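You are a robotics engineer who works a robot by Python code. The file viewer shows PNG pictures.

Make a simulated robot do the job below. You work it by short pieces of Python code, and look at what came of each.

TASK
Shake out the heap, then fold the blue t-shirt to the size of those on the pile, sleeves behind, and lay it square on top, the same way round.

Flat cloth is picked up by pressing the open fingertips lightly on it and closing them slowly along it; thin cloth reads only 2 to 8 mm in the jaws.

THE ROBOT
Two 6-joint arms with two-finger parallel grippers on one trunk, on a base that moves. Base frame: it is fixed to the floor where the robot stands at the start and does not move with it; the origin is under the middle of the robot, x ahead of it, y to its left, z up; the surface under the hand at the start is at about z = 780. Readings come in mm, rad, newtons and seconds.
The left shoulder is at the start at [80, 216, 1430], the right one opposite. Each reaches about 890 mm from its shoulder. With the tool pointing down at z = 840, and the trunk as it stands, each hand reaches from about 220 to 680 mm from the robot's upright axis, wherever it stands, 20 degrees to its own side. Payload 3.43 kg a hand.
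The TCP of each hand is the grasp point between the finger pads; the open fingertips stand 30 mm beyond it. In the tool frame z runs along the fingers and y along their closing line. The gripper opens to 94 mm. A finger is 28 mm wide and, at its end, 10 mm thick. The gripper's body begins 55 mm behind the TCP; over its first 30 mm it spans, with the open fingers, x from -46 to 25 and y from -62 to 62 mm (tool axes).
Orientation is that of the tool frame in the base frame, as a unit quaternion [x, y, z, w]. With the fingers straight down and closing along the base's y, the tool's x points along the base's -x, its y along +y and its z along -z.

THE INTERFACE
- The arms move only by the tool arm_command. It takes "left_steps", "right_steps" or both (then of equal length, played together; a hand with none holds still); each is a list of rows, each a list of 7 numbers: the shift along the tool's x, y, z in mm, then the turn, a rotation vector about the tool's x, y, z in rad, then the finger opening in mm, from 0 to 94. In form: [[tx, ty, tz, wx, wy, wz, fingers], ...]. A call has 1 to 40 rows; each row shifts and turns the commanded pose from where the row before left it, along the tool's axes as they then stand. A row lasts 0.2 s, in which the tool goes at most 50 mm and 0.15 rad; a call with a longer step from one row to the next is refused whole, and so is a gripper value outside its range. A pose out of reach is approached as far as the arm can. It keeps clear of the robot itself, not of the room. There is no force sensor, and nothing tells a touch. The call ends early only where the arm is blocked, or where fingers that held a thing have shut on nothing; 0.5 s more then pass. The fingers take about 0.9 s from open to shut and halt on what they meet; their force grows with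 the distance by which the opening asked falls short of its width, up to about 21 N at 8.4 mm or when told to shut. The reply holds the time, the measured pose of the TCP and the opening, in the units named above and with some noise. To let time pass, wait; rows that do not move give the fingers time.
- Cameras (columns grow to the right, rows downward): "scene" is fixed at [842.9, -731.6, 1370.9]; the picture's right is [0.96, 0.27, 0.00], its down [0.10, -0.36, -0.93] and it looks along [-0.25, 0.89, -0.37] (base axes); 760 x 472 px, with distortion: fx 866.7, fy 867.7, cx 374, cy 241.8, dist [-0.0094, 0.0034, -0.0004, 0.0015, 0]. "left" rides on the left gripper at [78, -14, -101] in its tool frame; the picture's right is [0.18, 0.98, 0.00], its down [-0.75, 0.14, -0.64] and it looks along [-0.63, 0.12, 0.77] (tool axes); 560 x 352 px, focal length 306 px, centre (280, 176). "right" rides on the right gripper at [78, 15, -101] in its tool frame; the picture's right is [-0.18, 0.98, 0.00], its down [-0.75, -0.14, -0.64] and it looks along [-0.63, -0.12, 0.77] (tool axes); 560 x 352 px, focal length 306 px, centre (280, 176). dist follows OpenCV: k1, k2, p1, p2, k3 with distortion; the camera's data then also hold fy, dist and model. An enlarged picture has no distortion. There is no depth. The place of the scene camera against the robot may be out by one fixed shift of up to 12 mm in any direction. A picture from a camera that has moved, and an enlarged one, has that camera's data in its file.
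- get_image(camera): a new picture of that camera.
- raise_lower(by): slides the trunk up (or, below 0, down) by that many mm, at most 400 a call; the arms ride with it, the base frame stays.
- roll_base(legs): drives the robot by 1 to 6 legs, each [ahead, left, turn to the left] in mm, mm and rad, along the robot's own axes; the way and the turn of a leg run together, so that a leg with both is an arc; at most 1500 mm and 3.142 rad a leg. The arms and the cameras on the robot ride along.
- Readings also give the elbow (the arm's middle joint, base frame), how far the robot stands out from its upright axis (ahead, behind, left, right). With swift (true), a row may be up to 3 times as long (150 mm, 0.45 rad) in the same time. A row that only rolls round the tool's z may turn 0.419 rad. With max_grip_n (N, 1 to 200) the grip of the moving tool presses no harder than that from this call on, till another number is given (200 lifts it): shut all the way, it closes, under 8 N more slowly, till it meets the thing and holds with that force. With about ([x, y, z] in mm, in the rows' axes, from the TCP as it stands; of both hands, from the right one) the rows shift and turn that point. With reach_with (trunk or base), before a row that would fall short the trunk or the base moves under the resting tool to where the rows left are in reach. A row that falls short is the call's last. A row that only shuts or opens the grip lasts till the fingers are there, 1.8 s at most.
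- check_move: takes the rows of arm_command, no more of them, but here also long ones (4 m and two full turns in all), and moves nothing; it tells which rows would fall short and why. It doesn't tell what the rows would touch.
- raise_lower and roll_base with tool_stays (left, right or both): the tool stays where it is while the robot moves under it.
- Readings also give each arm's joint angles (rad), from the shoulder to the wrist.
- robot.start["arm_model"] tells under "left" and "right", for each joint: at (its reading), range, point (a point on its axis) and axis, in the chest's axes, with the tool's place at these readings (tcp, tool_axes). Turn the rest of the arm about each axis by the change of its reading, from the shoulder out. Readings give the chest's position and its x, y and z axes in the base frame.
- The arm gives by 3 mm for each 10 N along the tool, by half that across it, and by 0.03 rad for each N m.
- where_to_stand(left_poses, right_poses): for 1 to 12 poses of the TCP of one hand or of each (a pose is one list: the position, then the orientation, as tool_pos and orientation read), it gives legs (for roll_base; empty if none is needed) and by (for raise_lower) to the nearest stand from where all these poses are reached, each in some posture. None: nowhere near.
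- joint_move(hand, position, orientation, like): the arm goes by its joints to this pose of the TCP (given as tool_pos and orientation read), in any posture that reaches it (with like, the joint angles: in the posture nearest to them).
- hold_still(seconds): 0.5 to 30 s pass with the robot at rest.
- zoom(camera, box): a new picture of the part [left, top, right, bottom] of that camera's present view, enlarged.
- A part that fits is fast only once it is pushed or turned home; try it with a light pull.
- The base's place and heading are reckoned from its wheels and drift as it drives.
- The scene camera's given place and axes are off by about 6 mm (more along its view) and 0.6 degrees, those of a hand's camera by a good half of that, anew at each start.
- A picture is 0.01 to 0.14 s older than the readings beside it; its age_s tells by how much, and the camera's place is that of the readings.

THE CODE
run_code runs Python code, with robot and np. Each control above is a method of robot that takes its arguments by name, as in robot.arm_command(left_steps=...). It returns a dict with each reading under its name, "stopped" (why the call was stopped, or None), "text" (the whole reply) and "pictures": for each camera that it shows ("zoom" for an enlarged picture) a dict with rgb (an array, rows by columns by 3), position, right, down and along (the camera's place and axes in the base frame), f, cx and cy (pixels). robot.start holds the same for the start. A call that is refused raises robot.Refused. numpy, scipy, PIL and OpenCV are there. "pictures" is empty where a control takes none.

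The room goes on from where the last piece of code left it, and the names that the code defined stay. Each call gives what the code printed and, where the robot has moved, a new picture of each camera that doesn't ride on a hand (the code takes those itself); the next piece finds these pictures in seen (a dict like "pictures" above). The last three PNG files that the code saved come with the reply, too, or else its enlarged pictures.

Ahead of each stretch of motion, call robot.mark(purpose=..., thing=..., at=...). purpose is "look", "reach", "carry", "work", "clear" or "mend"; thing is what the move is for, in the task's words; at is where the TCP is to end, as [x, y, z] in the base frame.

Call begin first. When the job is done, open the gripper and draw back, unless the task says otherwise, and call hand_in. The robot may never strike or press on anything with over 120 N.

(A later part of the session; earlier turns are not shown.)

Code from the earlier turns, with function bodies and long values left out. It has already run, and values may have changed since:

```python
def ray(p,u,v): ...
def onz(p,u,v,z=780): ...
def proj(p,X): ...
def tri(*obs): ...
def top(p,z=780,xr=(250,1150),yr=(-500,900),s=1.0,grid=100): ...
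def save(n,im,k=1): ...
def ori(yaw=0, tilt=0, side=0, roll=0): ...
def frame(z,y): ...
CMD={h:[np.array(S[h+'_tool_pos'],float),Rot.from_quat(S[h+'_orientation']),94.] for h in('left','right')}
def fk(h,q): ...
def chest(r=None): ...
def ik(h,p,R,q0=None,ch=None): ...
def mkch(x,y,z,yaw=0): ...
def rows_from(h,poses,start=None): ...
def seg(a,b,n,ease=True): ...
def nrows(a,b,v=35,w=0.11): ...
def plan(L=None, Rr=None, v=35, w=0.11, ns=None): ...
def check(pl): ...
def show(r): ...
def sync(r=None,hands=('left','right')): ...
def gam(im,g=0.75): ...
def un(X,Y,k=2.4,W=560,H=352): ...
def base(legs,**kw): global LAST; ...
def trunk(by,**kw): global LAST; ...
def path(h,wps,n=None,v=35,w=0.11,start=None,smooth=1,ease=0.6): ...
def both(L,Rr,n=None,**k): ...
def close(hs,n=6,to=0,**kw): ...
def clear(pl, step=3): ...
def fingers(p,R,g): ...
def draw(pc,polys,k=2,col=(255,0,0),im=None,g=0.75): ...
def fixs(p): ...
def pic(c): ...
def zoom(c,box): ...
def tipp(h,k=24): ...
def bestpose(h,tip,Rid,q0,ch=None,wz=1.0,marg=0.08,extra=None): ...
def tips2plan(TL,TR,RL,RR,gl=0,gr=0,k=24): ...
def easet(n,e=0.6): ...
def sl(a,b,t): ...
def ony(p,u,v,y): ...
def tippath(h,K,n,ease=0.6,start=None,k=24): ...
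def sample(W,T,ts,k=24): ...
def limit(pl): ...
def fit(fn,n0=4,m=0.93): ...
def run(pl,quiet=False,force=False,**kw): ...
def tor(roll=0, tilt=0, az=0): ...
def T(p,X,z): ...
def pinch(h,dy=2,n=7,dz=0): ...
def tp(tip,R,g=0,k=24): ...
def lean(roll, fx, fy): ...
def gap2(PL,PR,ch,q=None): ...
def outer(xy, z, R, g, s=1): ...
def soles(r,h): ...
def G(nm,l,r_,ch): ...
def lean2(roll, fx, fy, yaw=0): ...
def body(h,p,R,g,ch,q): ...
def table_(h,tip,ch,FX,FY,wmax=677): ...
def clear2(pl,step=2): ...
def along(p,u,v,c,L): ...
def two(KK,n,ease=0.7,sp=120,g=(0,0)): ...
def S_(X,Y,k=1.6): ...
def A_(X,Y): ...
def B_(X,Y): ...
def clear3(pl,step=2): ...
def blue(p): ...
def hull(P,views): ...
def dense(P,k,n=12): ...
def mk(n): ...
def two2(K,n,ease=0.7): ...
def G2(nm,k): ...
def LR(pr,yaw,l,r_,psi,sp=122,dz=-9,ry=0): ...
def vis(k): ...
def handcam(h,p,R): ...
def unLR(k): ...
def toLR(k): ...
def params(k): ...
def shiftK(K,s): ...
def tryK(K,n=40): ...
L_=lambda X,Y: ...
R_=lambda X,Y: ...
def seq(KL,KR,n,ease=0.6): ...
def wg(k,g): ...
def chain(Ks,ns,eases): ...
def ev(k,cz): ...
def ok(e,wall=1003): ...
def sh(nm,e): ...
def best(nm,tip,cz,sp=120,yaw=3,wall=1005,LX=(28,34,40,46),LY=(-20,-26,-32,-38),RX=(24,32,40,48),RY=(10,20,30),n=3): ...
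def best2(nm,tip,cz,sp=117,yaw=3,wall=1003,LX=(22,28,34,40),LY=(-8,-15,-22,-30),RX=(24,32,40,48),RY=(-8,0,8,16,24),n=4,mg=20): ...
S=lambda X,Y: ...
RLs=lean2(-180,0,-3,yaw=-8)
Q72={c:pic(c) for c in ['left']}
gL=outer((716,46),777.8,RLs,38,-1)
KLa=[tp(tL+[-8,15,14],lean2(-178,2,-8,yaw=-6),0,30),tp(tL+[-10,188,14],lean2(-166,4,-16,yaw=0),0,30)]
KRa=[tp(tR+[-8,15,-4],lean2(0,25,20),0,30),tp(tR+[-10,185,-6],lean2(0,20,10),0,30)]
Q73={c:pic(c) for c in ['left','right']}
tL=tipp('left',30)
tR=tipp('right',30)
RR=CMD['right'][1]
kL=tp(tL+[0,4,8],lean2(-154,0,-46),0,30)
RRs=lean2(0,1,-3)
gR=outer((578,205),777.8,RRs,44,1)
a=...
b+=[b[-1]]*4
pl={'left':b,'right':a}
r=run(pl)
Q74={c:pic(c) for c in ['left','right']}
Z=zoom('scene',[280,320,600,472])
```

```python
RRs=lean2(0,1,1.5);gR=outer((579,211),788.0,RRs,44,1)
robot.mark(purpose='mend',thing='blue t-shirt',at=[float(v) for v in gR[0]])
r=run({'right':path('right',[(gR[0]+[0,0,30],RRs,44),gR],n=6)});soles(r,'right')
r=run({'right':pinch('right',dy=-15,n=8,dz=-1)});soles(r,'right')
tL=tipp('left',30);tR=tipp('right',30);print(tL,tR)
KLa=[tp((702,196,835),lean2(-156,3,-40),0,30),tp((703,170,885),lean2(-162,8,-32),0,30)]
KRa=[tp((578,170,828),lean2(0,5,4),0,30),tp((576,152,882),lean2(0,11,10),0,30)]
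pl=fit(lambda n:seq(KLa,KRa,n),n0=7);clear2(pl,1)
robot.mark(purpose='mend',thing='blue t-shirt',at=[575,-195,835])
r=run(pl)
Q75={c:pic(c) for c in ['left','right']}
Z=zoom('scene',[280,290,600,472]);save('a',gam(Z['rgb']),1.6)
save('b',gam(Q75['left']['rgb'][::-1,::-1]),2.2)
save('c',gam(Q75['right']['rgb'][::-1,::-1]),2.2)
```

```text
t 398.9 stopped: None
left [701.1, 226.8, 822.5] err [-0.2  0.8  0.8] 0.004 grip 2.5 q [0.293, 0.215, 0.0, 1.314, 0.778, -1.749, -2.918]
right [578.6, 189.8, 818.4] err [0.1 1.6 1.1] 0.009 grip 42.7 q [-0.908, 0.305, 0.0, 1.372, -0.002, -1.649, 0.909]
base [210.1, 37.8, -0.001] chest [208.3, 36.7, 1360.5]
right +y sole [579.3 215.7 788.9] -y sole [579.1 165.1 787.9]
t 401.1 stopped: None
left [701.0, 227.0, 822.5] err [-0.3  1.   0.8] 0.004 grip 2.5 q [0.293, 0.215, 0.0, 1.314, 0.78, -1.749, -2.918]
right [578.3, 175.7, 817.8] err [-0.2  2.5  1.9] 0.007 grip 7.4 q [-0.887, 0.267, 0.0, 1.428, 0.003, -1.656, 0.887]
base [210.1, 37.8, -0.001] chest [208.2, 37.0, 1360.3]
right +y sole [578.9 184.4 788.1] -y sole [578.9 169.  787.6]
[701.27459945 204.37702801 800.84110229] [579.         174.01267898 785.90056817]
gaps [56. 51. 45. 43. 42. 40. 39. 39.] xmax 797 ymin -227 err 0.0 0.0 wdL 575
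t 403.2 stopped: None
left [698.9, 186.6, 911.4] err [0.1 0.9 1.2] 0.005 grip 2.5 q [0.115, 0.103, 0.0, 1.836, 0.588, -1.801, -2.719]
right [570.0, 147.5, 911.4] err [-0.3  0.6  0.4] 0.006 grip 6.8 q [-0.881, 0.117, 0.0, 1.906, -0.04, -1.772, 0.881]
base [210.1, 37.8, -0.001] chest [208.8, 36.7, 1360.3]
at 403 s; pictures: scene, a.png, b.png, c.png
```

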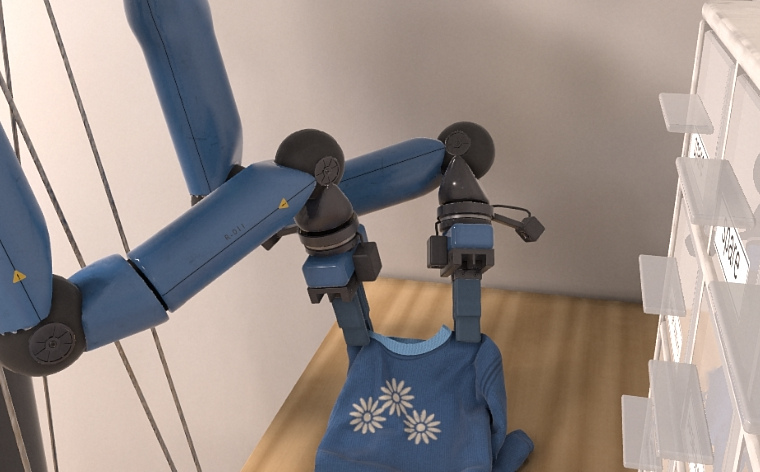

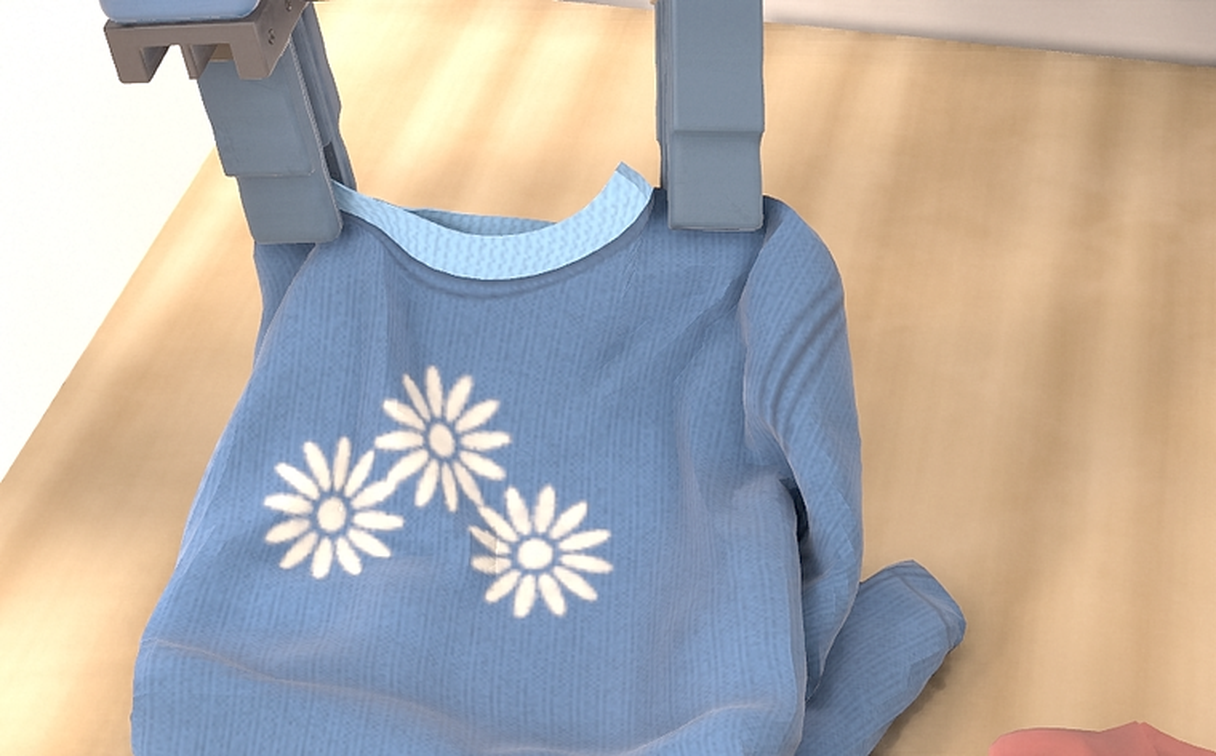

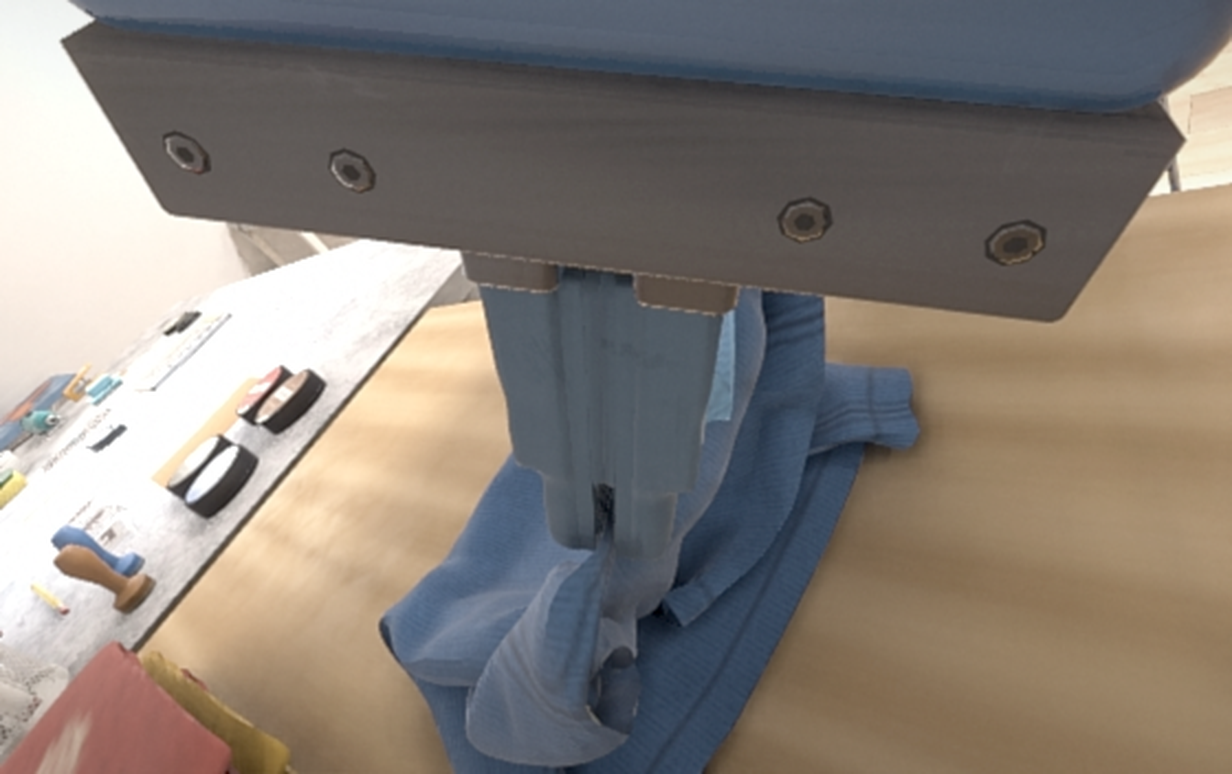

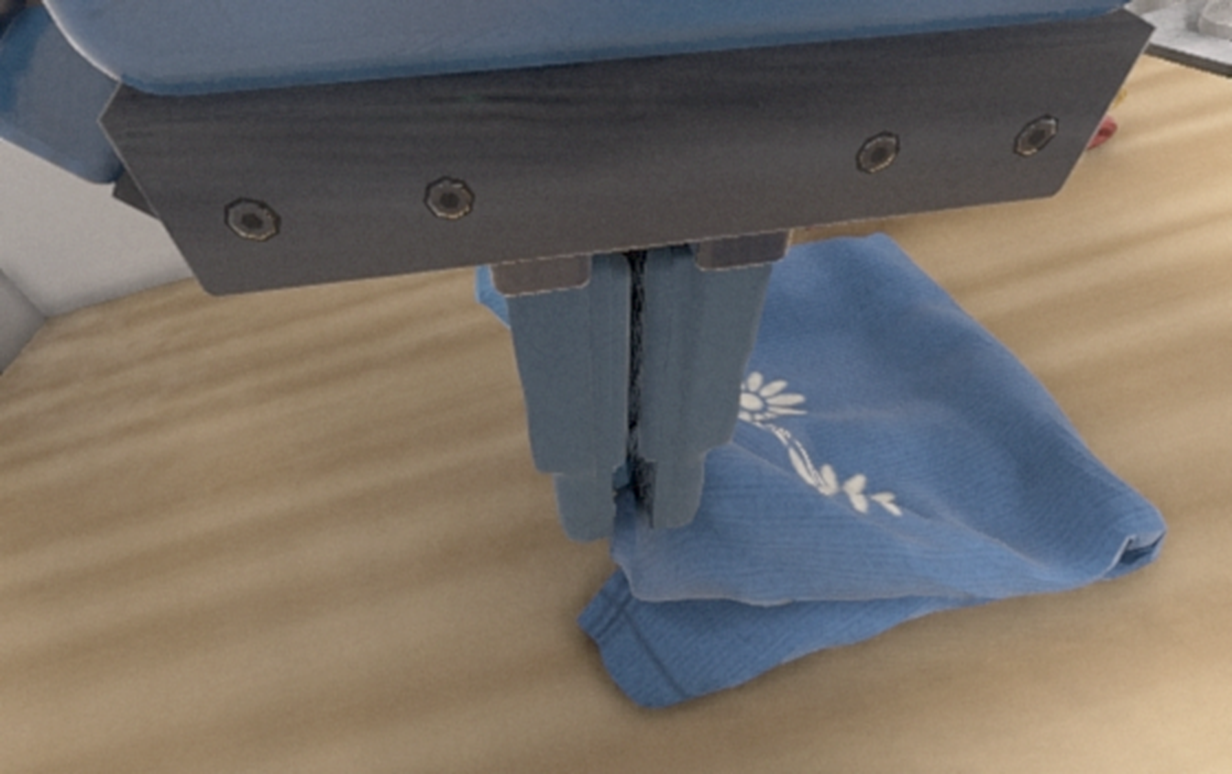

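```python
KLa=[tp((704,100,935),lean2(-170,14,-24),0,30),tp((705,0,945),lean2(-176,17,-18),0,30),tp((706,-100,920),lean2(-180,18,-14),0,30),tp((707,-178,862),lean2(-180,20,-14),0,30),tp((708,-218,802),lean2(-180,22,-14),0,30)]
KRa=[tp((576,88,922),lean2(0,18,14),0,30),tp((578,0,928),lean2(0,20,14),0,30),tp((580,-90,905),lean2(0,19,12),0,30),tp((582,-158,855),lean2(0,18,12),0,30),tp((583,-194,802),lean2(0,18,12),0,30)]
pl=fit(lambda n:seq(KLa,KRa,n),n0=20);clear2(pl,2)
robot.mark(purpose='mend',thing='blue t-shirt',at=[float(v) for v in KRa[-1][0]])
r=run(pl)
Q76={c:pic(c) for c in ['left','right']}
Z=zoom('scene',[280,330,600,472]);save('a',gam(Z['rgb']),1.6)
save('b',gam(Q76['left']['rgb'][::-1,::-1]),2.2)
save('c',gam(Q76['right']['rgb'][::-1,::-1]),2.2)
```

```text
gaps [40. 42. 44. 42. 39. 38. 32. 25. 20. 17. 17.] xmax 785 ymin -288 err 0.0 0.0 wdL 636
t 407.7 stopped: None
left [696.1, -210.0, 829.8] err [-0.7  1.3  0.8] 0.007 grip 2.5 q [-0.895, 0.529, 0.0, 0.995, -0.169, -1.1, -2.15]
right [572.8, -199.2, 829.8] err [-0.9  0.7 -0.1] 0.003 grip 6.8 q [0.264, -0.353, 0.0, 2.08, 0.278, -1.47, -0.225]
base [210.1, 37.8, -0.001] chest [208.6, 36.8, 1360.4]
at 408 s; pictures: scene, a.png, b.png, c.png
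```

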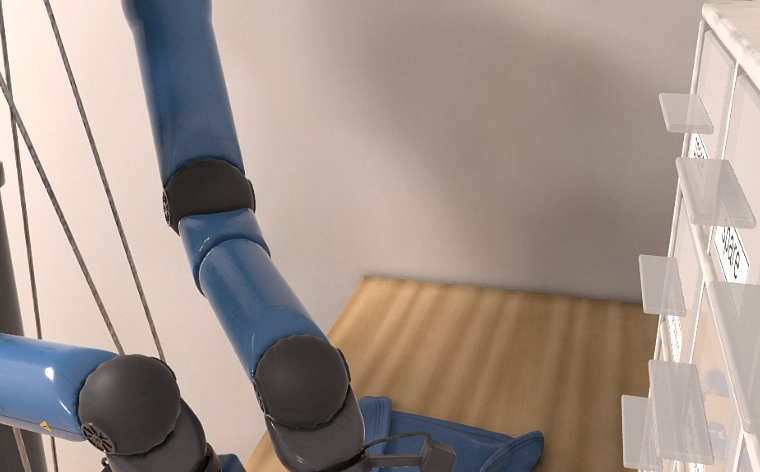

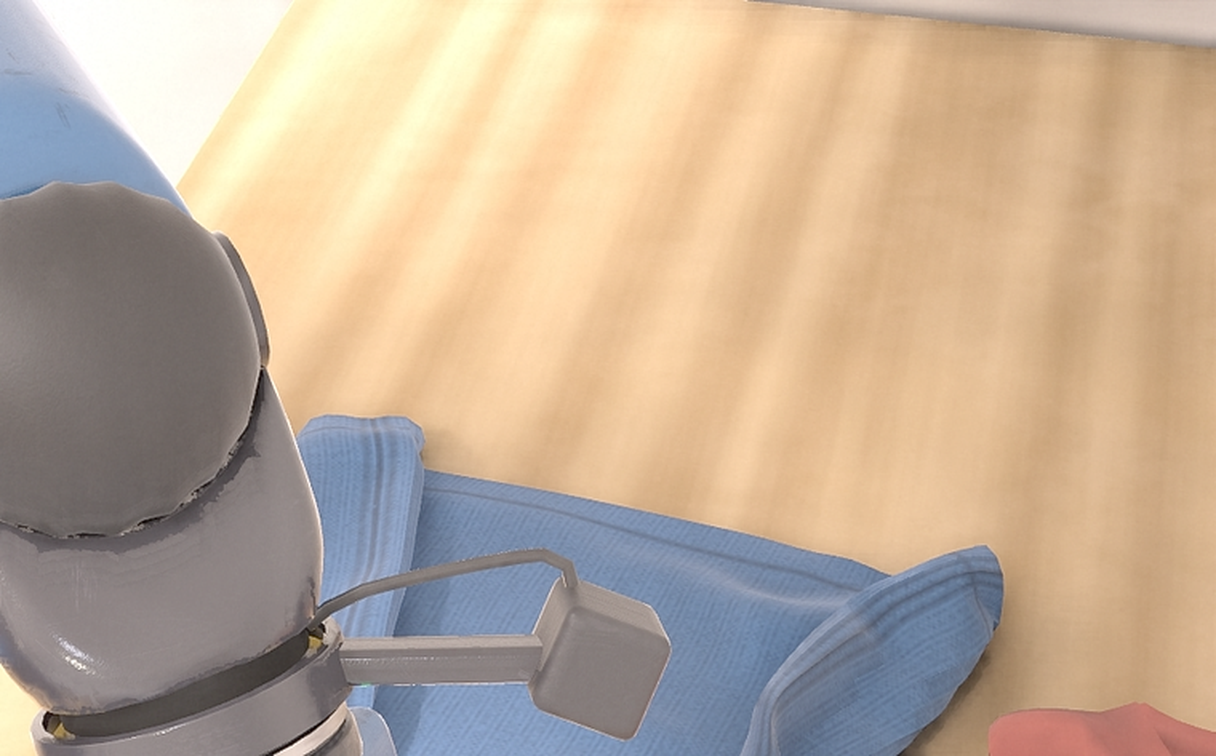

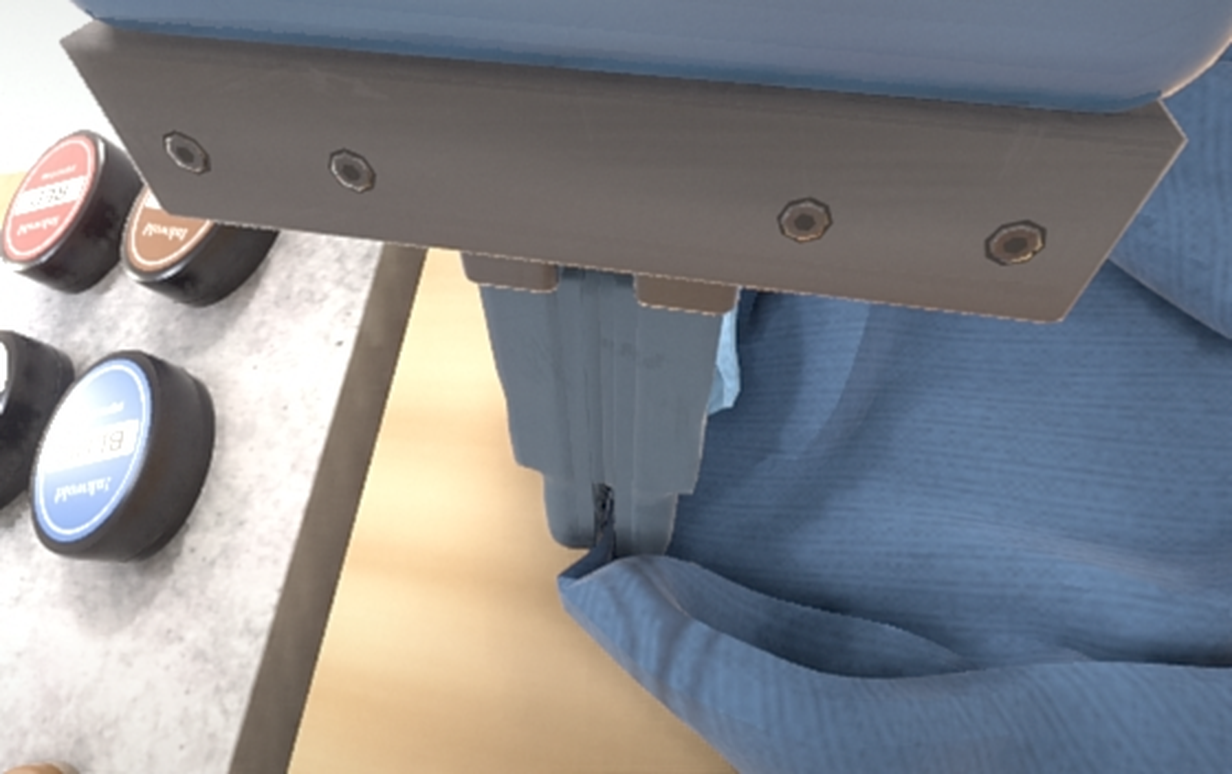

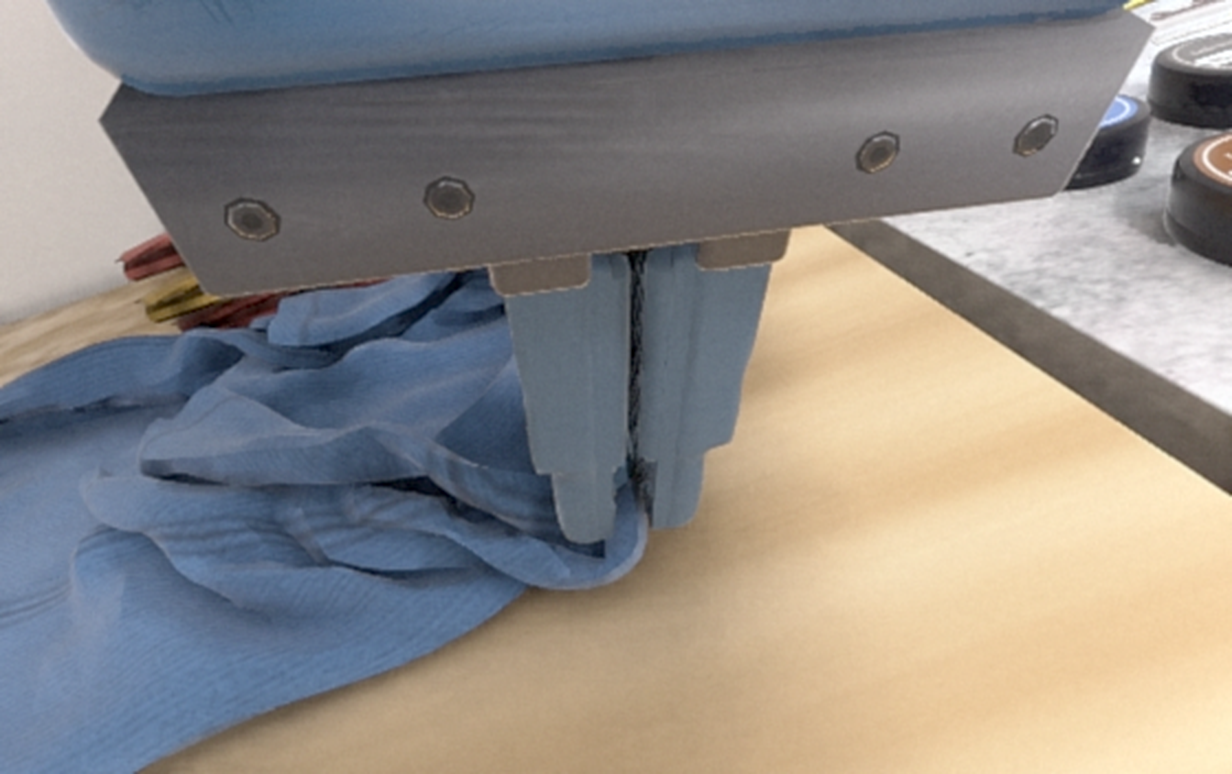

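```python
tL=tipp('left',30);RL=CMD['left'][1]
b=path('left',[tp(tL+[0,-8,-3],RL,28,30)],n=4,ease=0)
b+=path('left',[tp(tL+[0,-8,45],lean2(-180,20,-14),30,30),tp((765,-45,905),lean2(-180,8,-6),34,30)],n=10,start=b[-1],ease=0.5)
pl={'left':b,'right':[list(CMD['right']) for _ in b]};print(limit(pl));clear2(pl,2)
robot.mark(purpose='mend',thing='blue t-shirt',at=[float(v) for v in b[-1][0]])
r=run({'left':b})
Q77={c:pic(c) for c in ['left','right']}
save('a',gam(top(Q77['left'],792,(540,860),(-280,200),2.5,50)))
save('b',gam(Q77['left']['rgb'][::-1,::-1]),2.4)
Z=zoom('scene',[290,340,600,472]);save('c',gam(top(Z,786,(480,900),(-20,340),2.6,50)))
```

```text
0.6259423479995972
gaps [ 16.  15.  19.  41.  88. 134. 175. 187.] xmax 856 ymin -288 err 0.0 0.0 wdL 641
t 411.8 stopped: None
left [760.4, -41.2, 935.5] err [-0.4  0.7  1. ] 0.006 grip 34.0 q [-0.546, 0.51, 0.0, 1.415, 0.021, -1.754, -2.58]
right [572.6, -199.0, 829.8] err [-1.1  0.9 -0.1] 0.003 grip 6.8 q [0.262, -0.353, 0.0, 2.08, 0.278, -1.47, -0.223]
base [210.1, 37.8, -0.001] chest [208.7, 36.6, 1360.3]
at 412 s; pictures: scene, a.png, b.png, c.png
```

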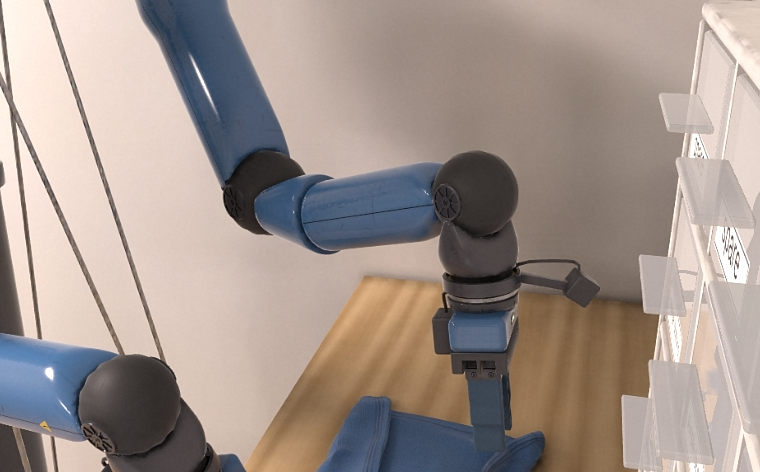

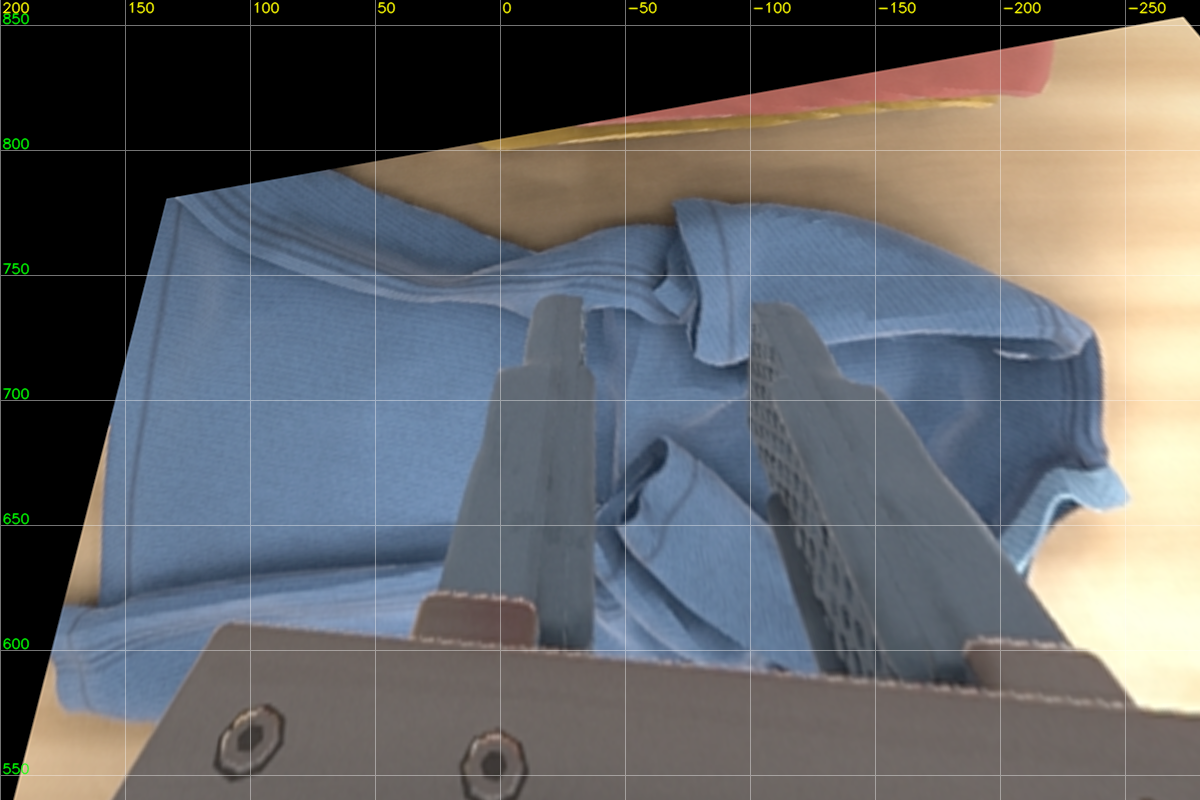

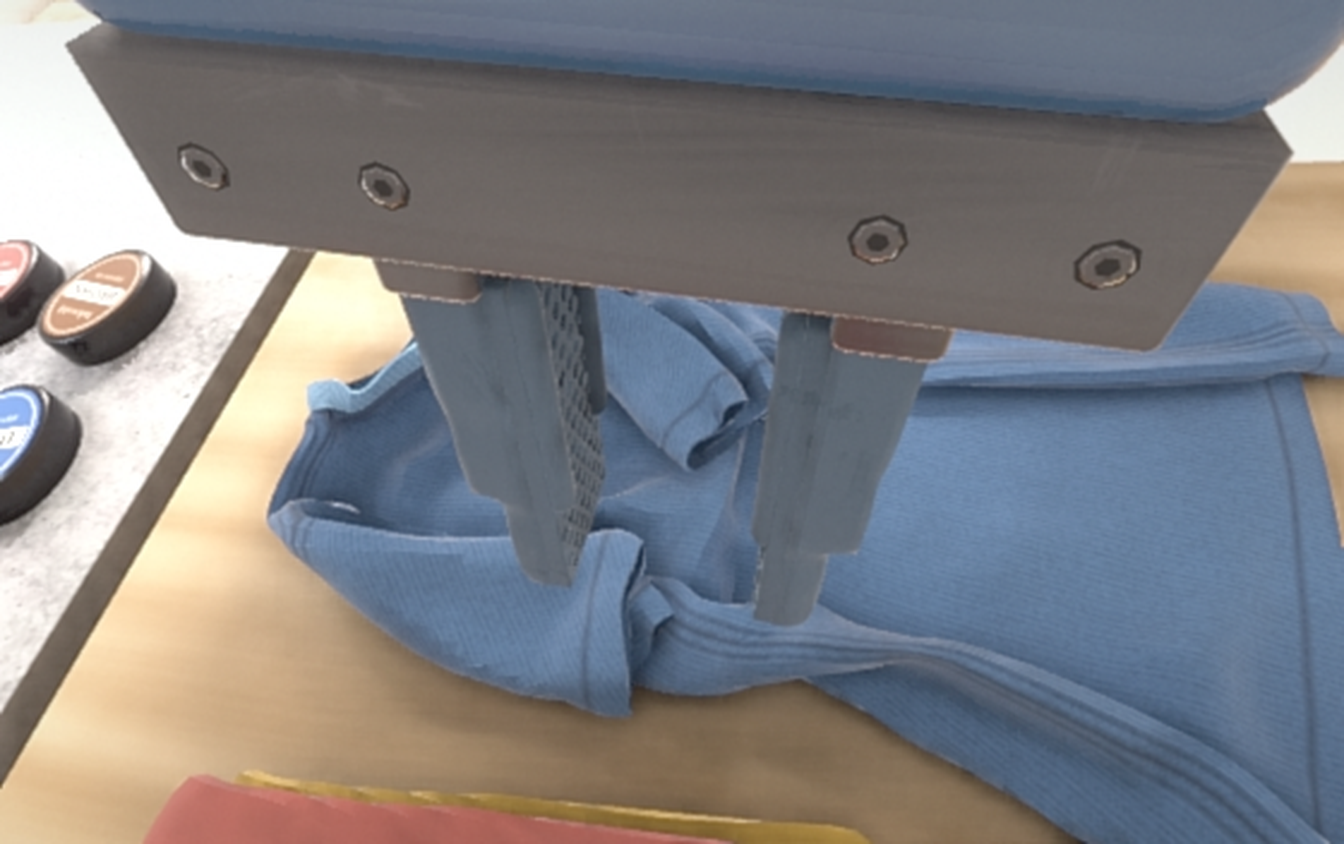

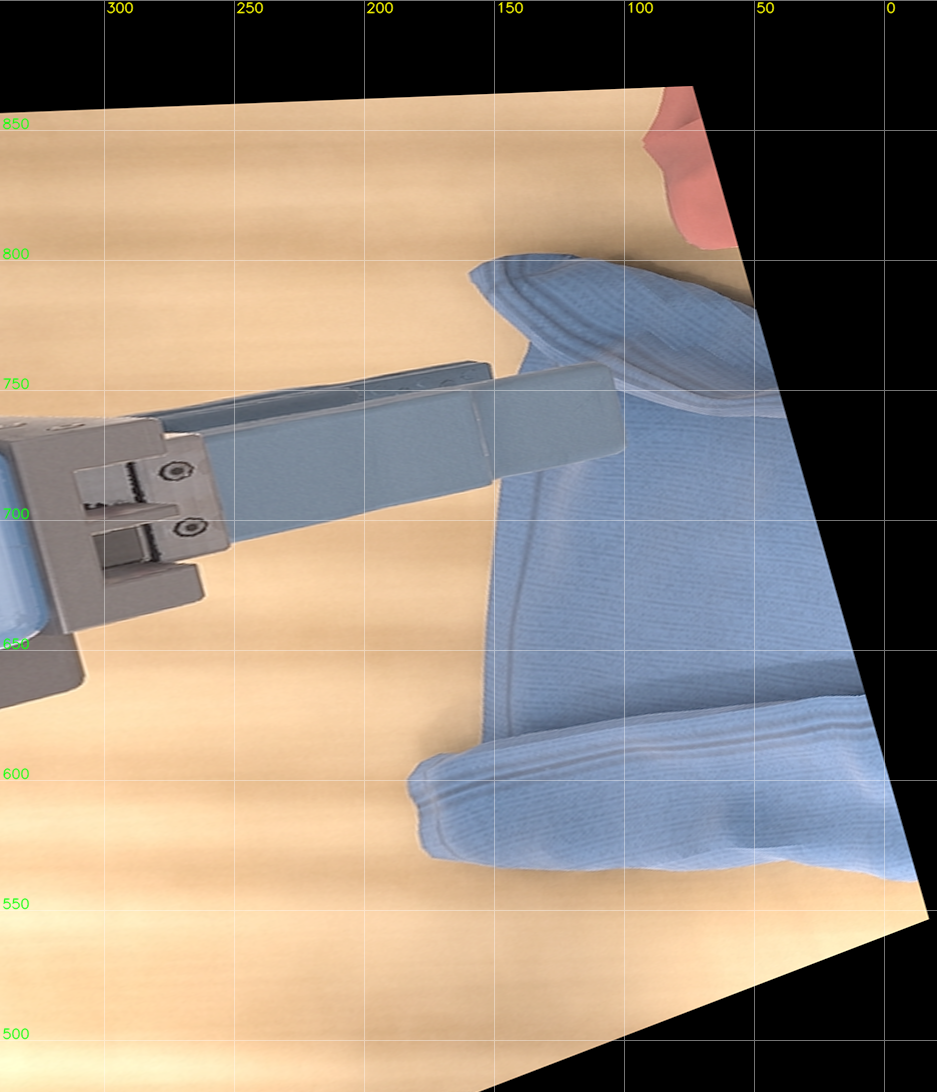

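```python
RLc=lean2(-180,4,2)
b=path('left',[tp((752,-80,848),RLc,36,30)],n=5)
robot.mark(purpose='mend',thing='blue t-shirt',at=[752,-80,825])
r=run({'left':b})
Q78={c:pic(c) for c in ['left','right']}
save('b',gam(Q78['left']['rgb'][::-1,::-1]),2.4)
save('a',gam(Q78['right']['rgb'][::-1,::-1]),2.4)
```

```text
t 413.2 stopped: None
left [749.8, -80.4, 878.7] err [-0.1  0.6  0.8] 0.007 grip 34.0 q [-0.646, 0.623, 0.0, 1.051, -0.068, -1.642, -2.496]
right [572.8, -199.0, 829.7] err [-0.9  0.9 -0.2] 0.003 grip 6.8 q [0.262, -0.353, 0.0, 2.08, 0.278, -1.47, -0.223]
base [210.1, 37.8, -0.001] chest [208.9, 36.5, 1360.3]
at 413 s; pictures: scene, b.png, a.png
```

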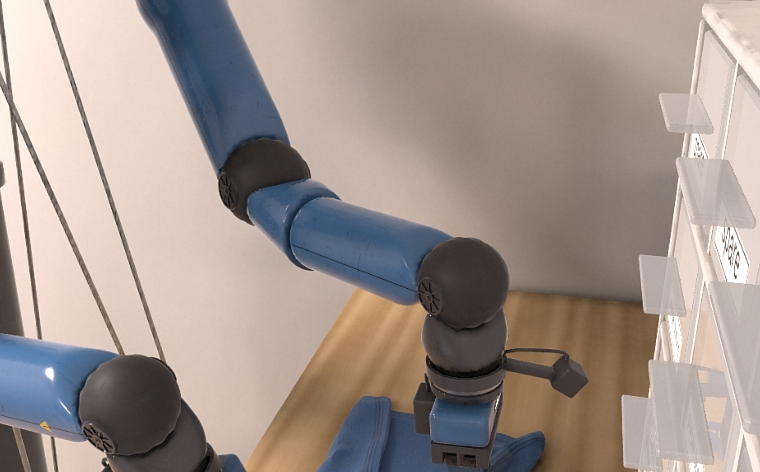

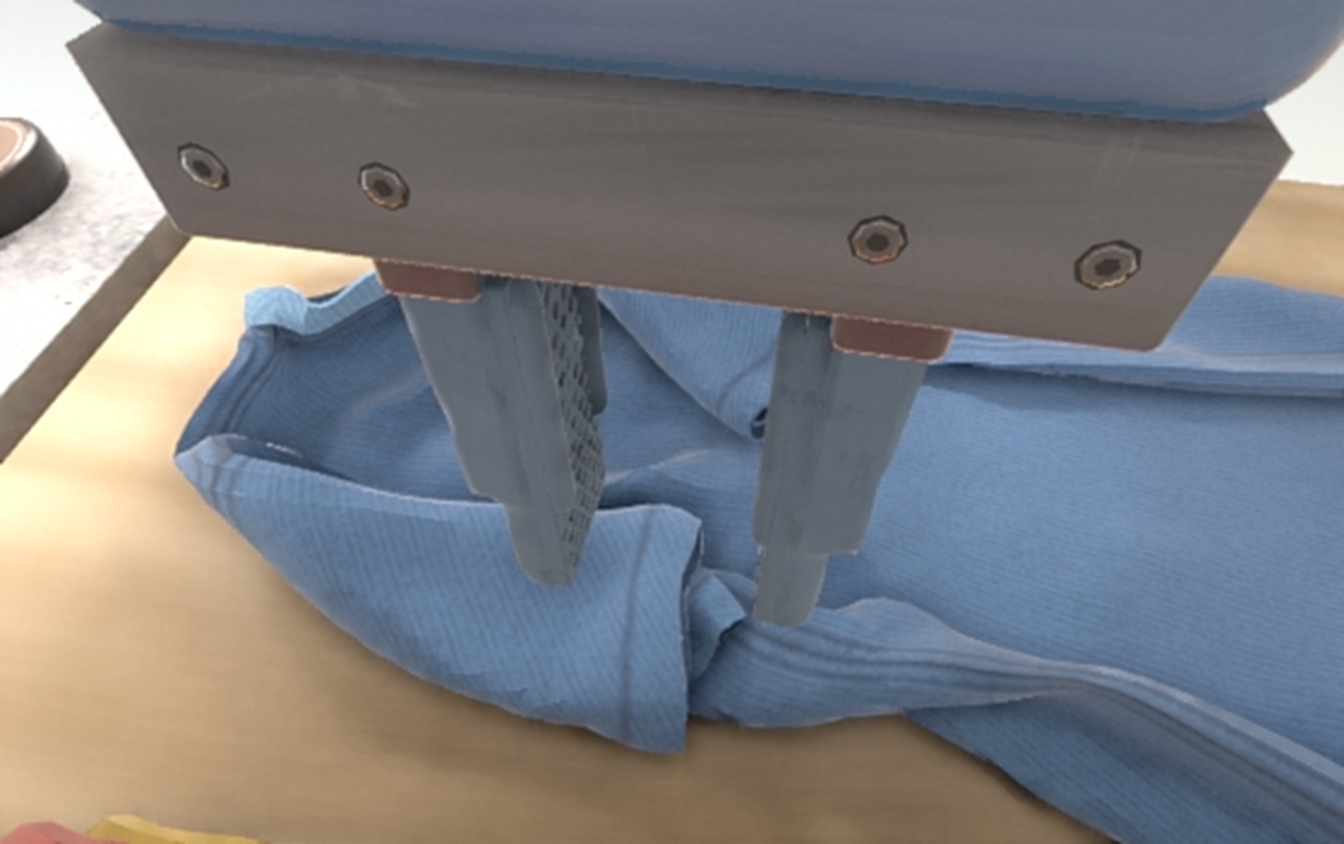

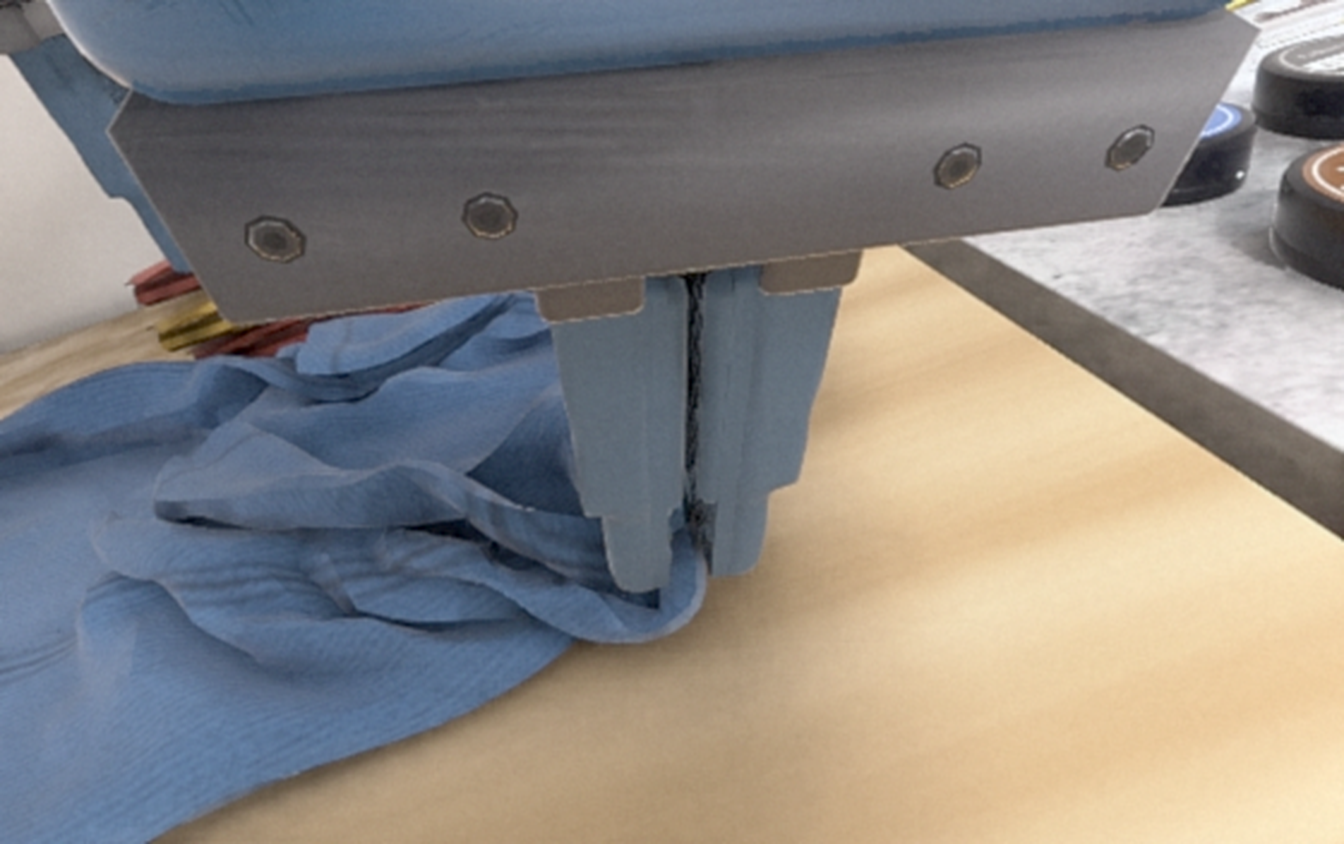

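```python
A_=lambda X,Y:(Q77['left'],*un(X,Y));B_=lambda X,Y:(Q78['left'],*un(X,Y));C_=lambda X,Y:(Q78['right'],*un(X,Y))
print('inner corner',tri(A_(643,541),B_(700,520)),tri(A_(643,541),B_(700,520),C_(297,370)))
print('outer corner',tri(A_(631,716),B_(684,751)))
print('under corner',tri(A_(672,613),B_(745,615)))
print('shoulder',tri(A_(269,519),B_(175,457)))
print('neck tip',tri(A_(309,385),B_(246,293)))
print('seam',tri(A_(803,679),B_(903,711)))
kR=tp(tipp('right',30)+[0,-6,0],lean2(0,28,24),0,30)
for tip,l in [((660,-105,805),(0,-10)),((655,-100,805),(-5,-12)),((645,-100,805),(0,-20))]:
    G2(str(tip),(tp(tip,lean2(-140,*l),0,30),CMD['right']));G2(' leaned',(tp(tip,lean2(-140,*l),0,30),kR))
```

```text
inner corner (array([723.14248834, -74.07422442, 806.98646231]), [0.3353226518147306, 0.3353226518146871]) (array([723.71876467, -75.30938883, 806.94781905]), [1.417863345050904, 1.3718420134344858, 2.6914428340603225])
outer corner (array([779.64214092, -68.12098809, 795.5140864 ]), [0.23822128462345155, 0.23822128462351647])
under corner (array([747.95681574, -58.62202986, 808.22001295]), [0.1887167385428641, 0.18871673854280221])
shoulder (array([ 733.57055552, -222.47299754,  808.77651445]), [0.5830057232403942, 0.58300572324045])
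neck tip (array([ 672.15774935, -233.88169649,  811.6675712 ]), [0.6104001934482631, 0.6104001934482882])
seam (array([758.19482937, -14.33376242, 790.08830253]), [0.16630888542517427, 0.16630888542503794])
(660, -105, 805) gap  62 xmax  742 zminL  879 zminR  865 yminR -288 err 0.0 0.0 wd 585 411 [-0.7   0.38  0.    1.31  0.13 -1.57 -1.73] [ 0.26 -0.35  0.    2.08  0.28 -1.47 -0.23]
 leaned  gap  92 xmax  742 zminL  879 zminR  842 yminR -332 err 0.0 0.0 wd 585 426 [-0.7   0.38  0.    1.31  0.13 -1.57 -1.73] [ 0.51 -0.4   0.    2.02  0.59 -1.38 -0.45]
(655, -100, 805) gap  70 xmax  749 zminL  878 zminR  865 yminR -288 err 0.0 0.0 wd 590 411 [-0.66  0.39  0.    1.28  0.22 -1.61 -1.77] [ 0.26 -0.35  0.    2.08  0.28 -1.47 -0.23]
 leaned  gap  97 xmax  749 zminL  878 zminR  842 yminR -332 err 0.0 0.0 wd 590 426 [-0.66  0.39  0.    1.28  0.22 -1.61 -1.77] [ 0.51 -0.4   0.    2.02  0.59 -1.38 -0.45]
(645, -100, 805) gap  67 xmax  727 zminL  867 zminR  865 yminR -288 err 0.0 0.0 wd 559 411 [-0.65  0.26  0.    1.45  0.28 -1.49 -1.78] [ 0.26 -0.35  0.    2.08  0.28 -1.47 -0.23]
 leaned  gap  91 xmax  727 zminL  867 zminR  842 yminR -332 err 0.0 0.0 wd 559 426 [-0.65  0.26  0.    1.45  0.28 -1.49 -1.78] [ 0.51 -0.4   0.    2.02  0.59 -1.38 -0.45]
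at 413 s; pictures: none, as the robot has not moved
```

```python
RLc=lean2(-180,4,5);gL=outer((753,-55),798.0,RLc,38,-1)
robot.mark(purpose='mend',thing='blue t-shirt',at=[float(v) for v in gL[0]])
r=run({'left':path('left',[gL],n=5)});soles(r,'left')
r=run({'left':pinch('left',dy=12,n=7)});soles(r,'left')
Q79a=pic('left');tL=tipp('left',30);print(tL)
KL5=[tp(tL+[-6,0,28],lean2(-175,5,0),0,30),tp((715,-92,848),lean2(-162,8,-5),0,30),tp((675,-105,842),lean2(-148,6,-10),0,30),tp((652,-112,818),lean2(-140,2,-12),0,30)]
pl={'left':path('left',KL5,n=11)};print(limit(pl))
robot.mark(purpose='mend',thing='blue t-shirt',at=[float(v) for v in KL5[-1][0]])
r=run(pl)
Q79={c:pic(c) for c in ['left','right']}
save('a',gam(Q79a['rgb'][::-1,::-1]),2.0)
save('b',gam(Q79['left']['rgb'][::-1,::-1]),2.2)
save('c',gam(Q79['right']['rgb'][::-1,::-1]),2.2)
```

```text
t 414.6 stopped: None
left [750.2, -75.6, 826.4] err [-0.7  0.9  0.7] 0.007 grip 37.1 q [-0.653, 0.661, 0.0, 0.817, -0.105, -1.475, -2.475]
right [572.8, -198.9, 829.7] err [-0.9  1.  -0.2] 0.003 grip 6.8 q [0.262, -0.353, 0.0, 2.08, 0.278, -1.47, -0.223]
base [210.1, 37.8, -0.001] chest [208.8, 36.7, 1360.3]
left +y sole [752.2 -95.6 794.7] -y sole [752.1 -50.7 798.4]
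t 416.8 stopped: None
left [750.5, -87.8, 825.3] err [-0.4  0.7  0.6] 0.008 grip 5.4 q [-0.67, 0.709, 0.0, 0.726, -0.11, -1.44, -2.454]
right [572.7, -198.8, 829.8] err [-1.   1.1 -0.1] 0.003 grip 6.8 q [0.262, -0.353, 0.0, 2.08, 0.278, -1.47, -0.223]
base [210.1, 37.8, -0.001] chest [208.7, 36.8, 1360.3]
left +y sole [752.4 -91.8 794.9] -y sole [752.3 -78.5 796.1]
[753.         -85.88203564 794.86239326]
0.6548821337949655
t 419.6 stopped: None
left [650.6, -105.1, 848.7] err [-0.4  0.7  1.4] 0.003 grip 5.2 q [-0.724, 0.337, 0.0, 1.408, 0.131, -1.581, -1.7]
right [572.6, -198.8, 829.8] err [-1.1  1.1 -0.1] 0.003 grip 6.8 q [0.262, -0.353, 0.0, 2.08, 0.278, -1.47, -0.223]
base [210.1, 37.8, -0.001] chest [208.6, 36.8, 1360.3]
at 420 s; pictures: scene, a.png, b.png, c.png
```

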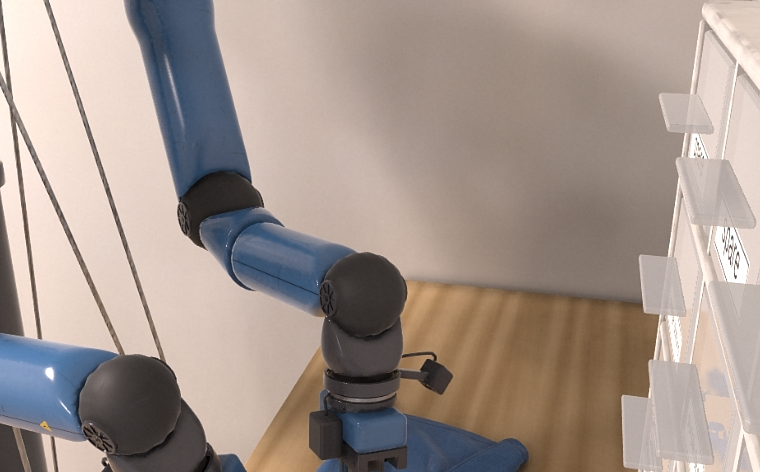

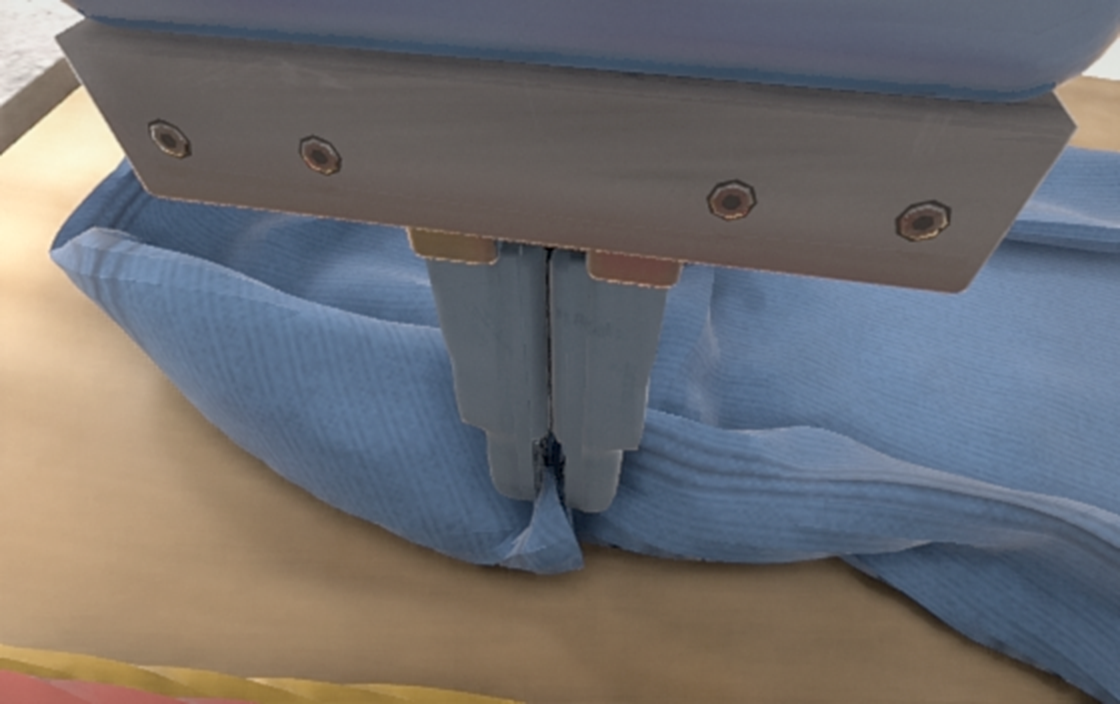

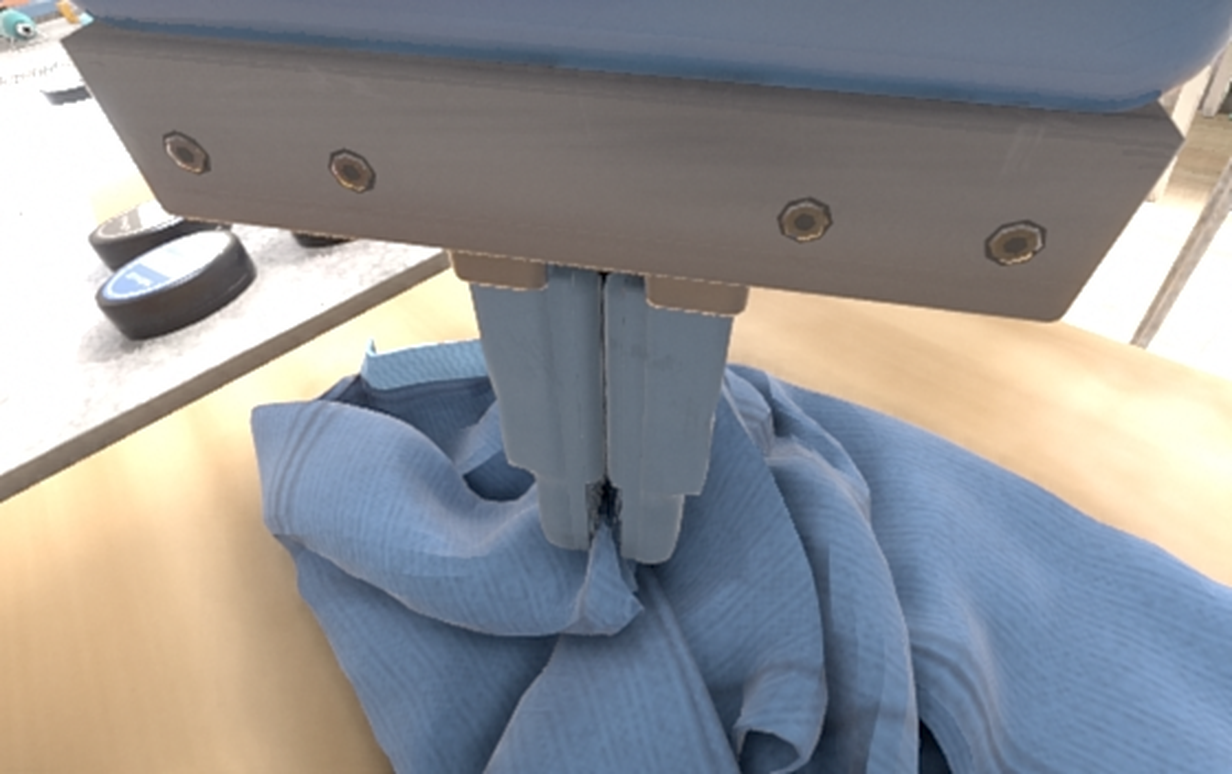

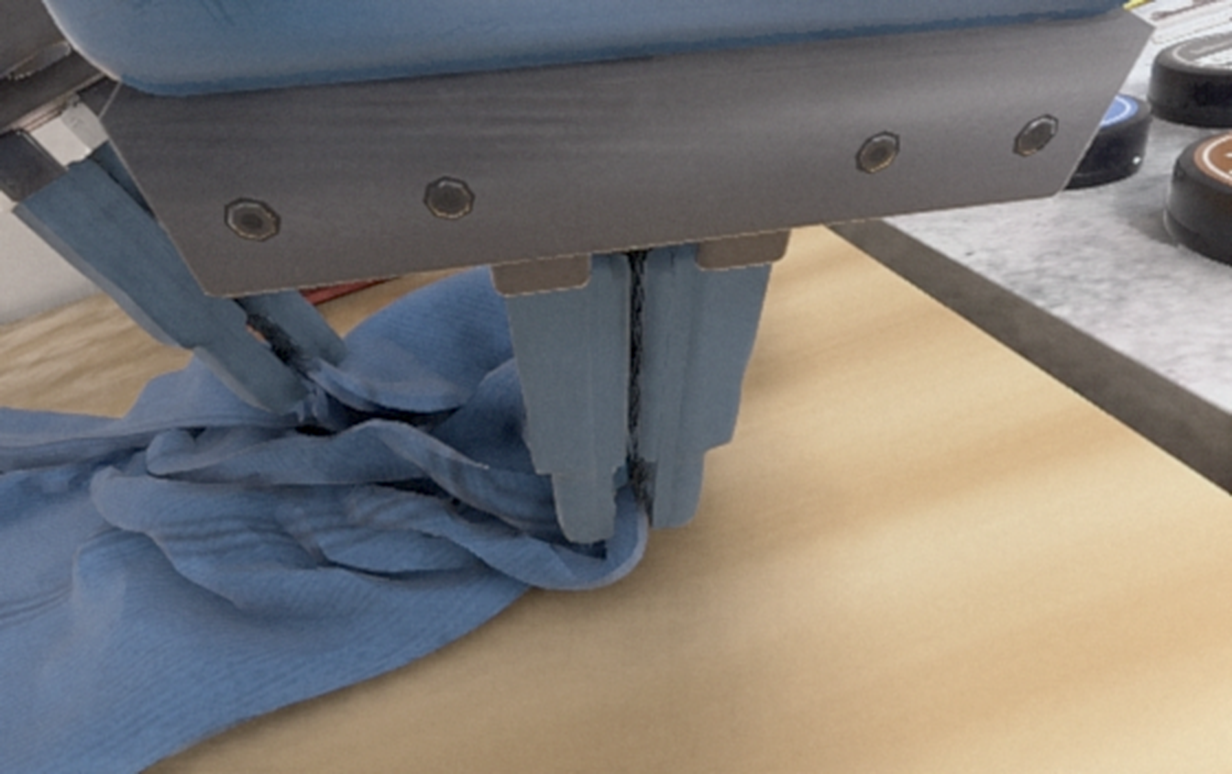

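```python
save('a',gam(top(Q79['left'],790,(540,820),(-280,40),3.2,20)))
Z=zoom('scene',[290,340,600,472]);save('c',gam(top(Z,786,(480,900),(-20,340),2.6,50)))
```

```text
at 420 s; pictures: a.png, c.png
```

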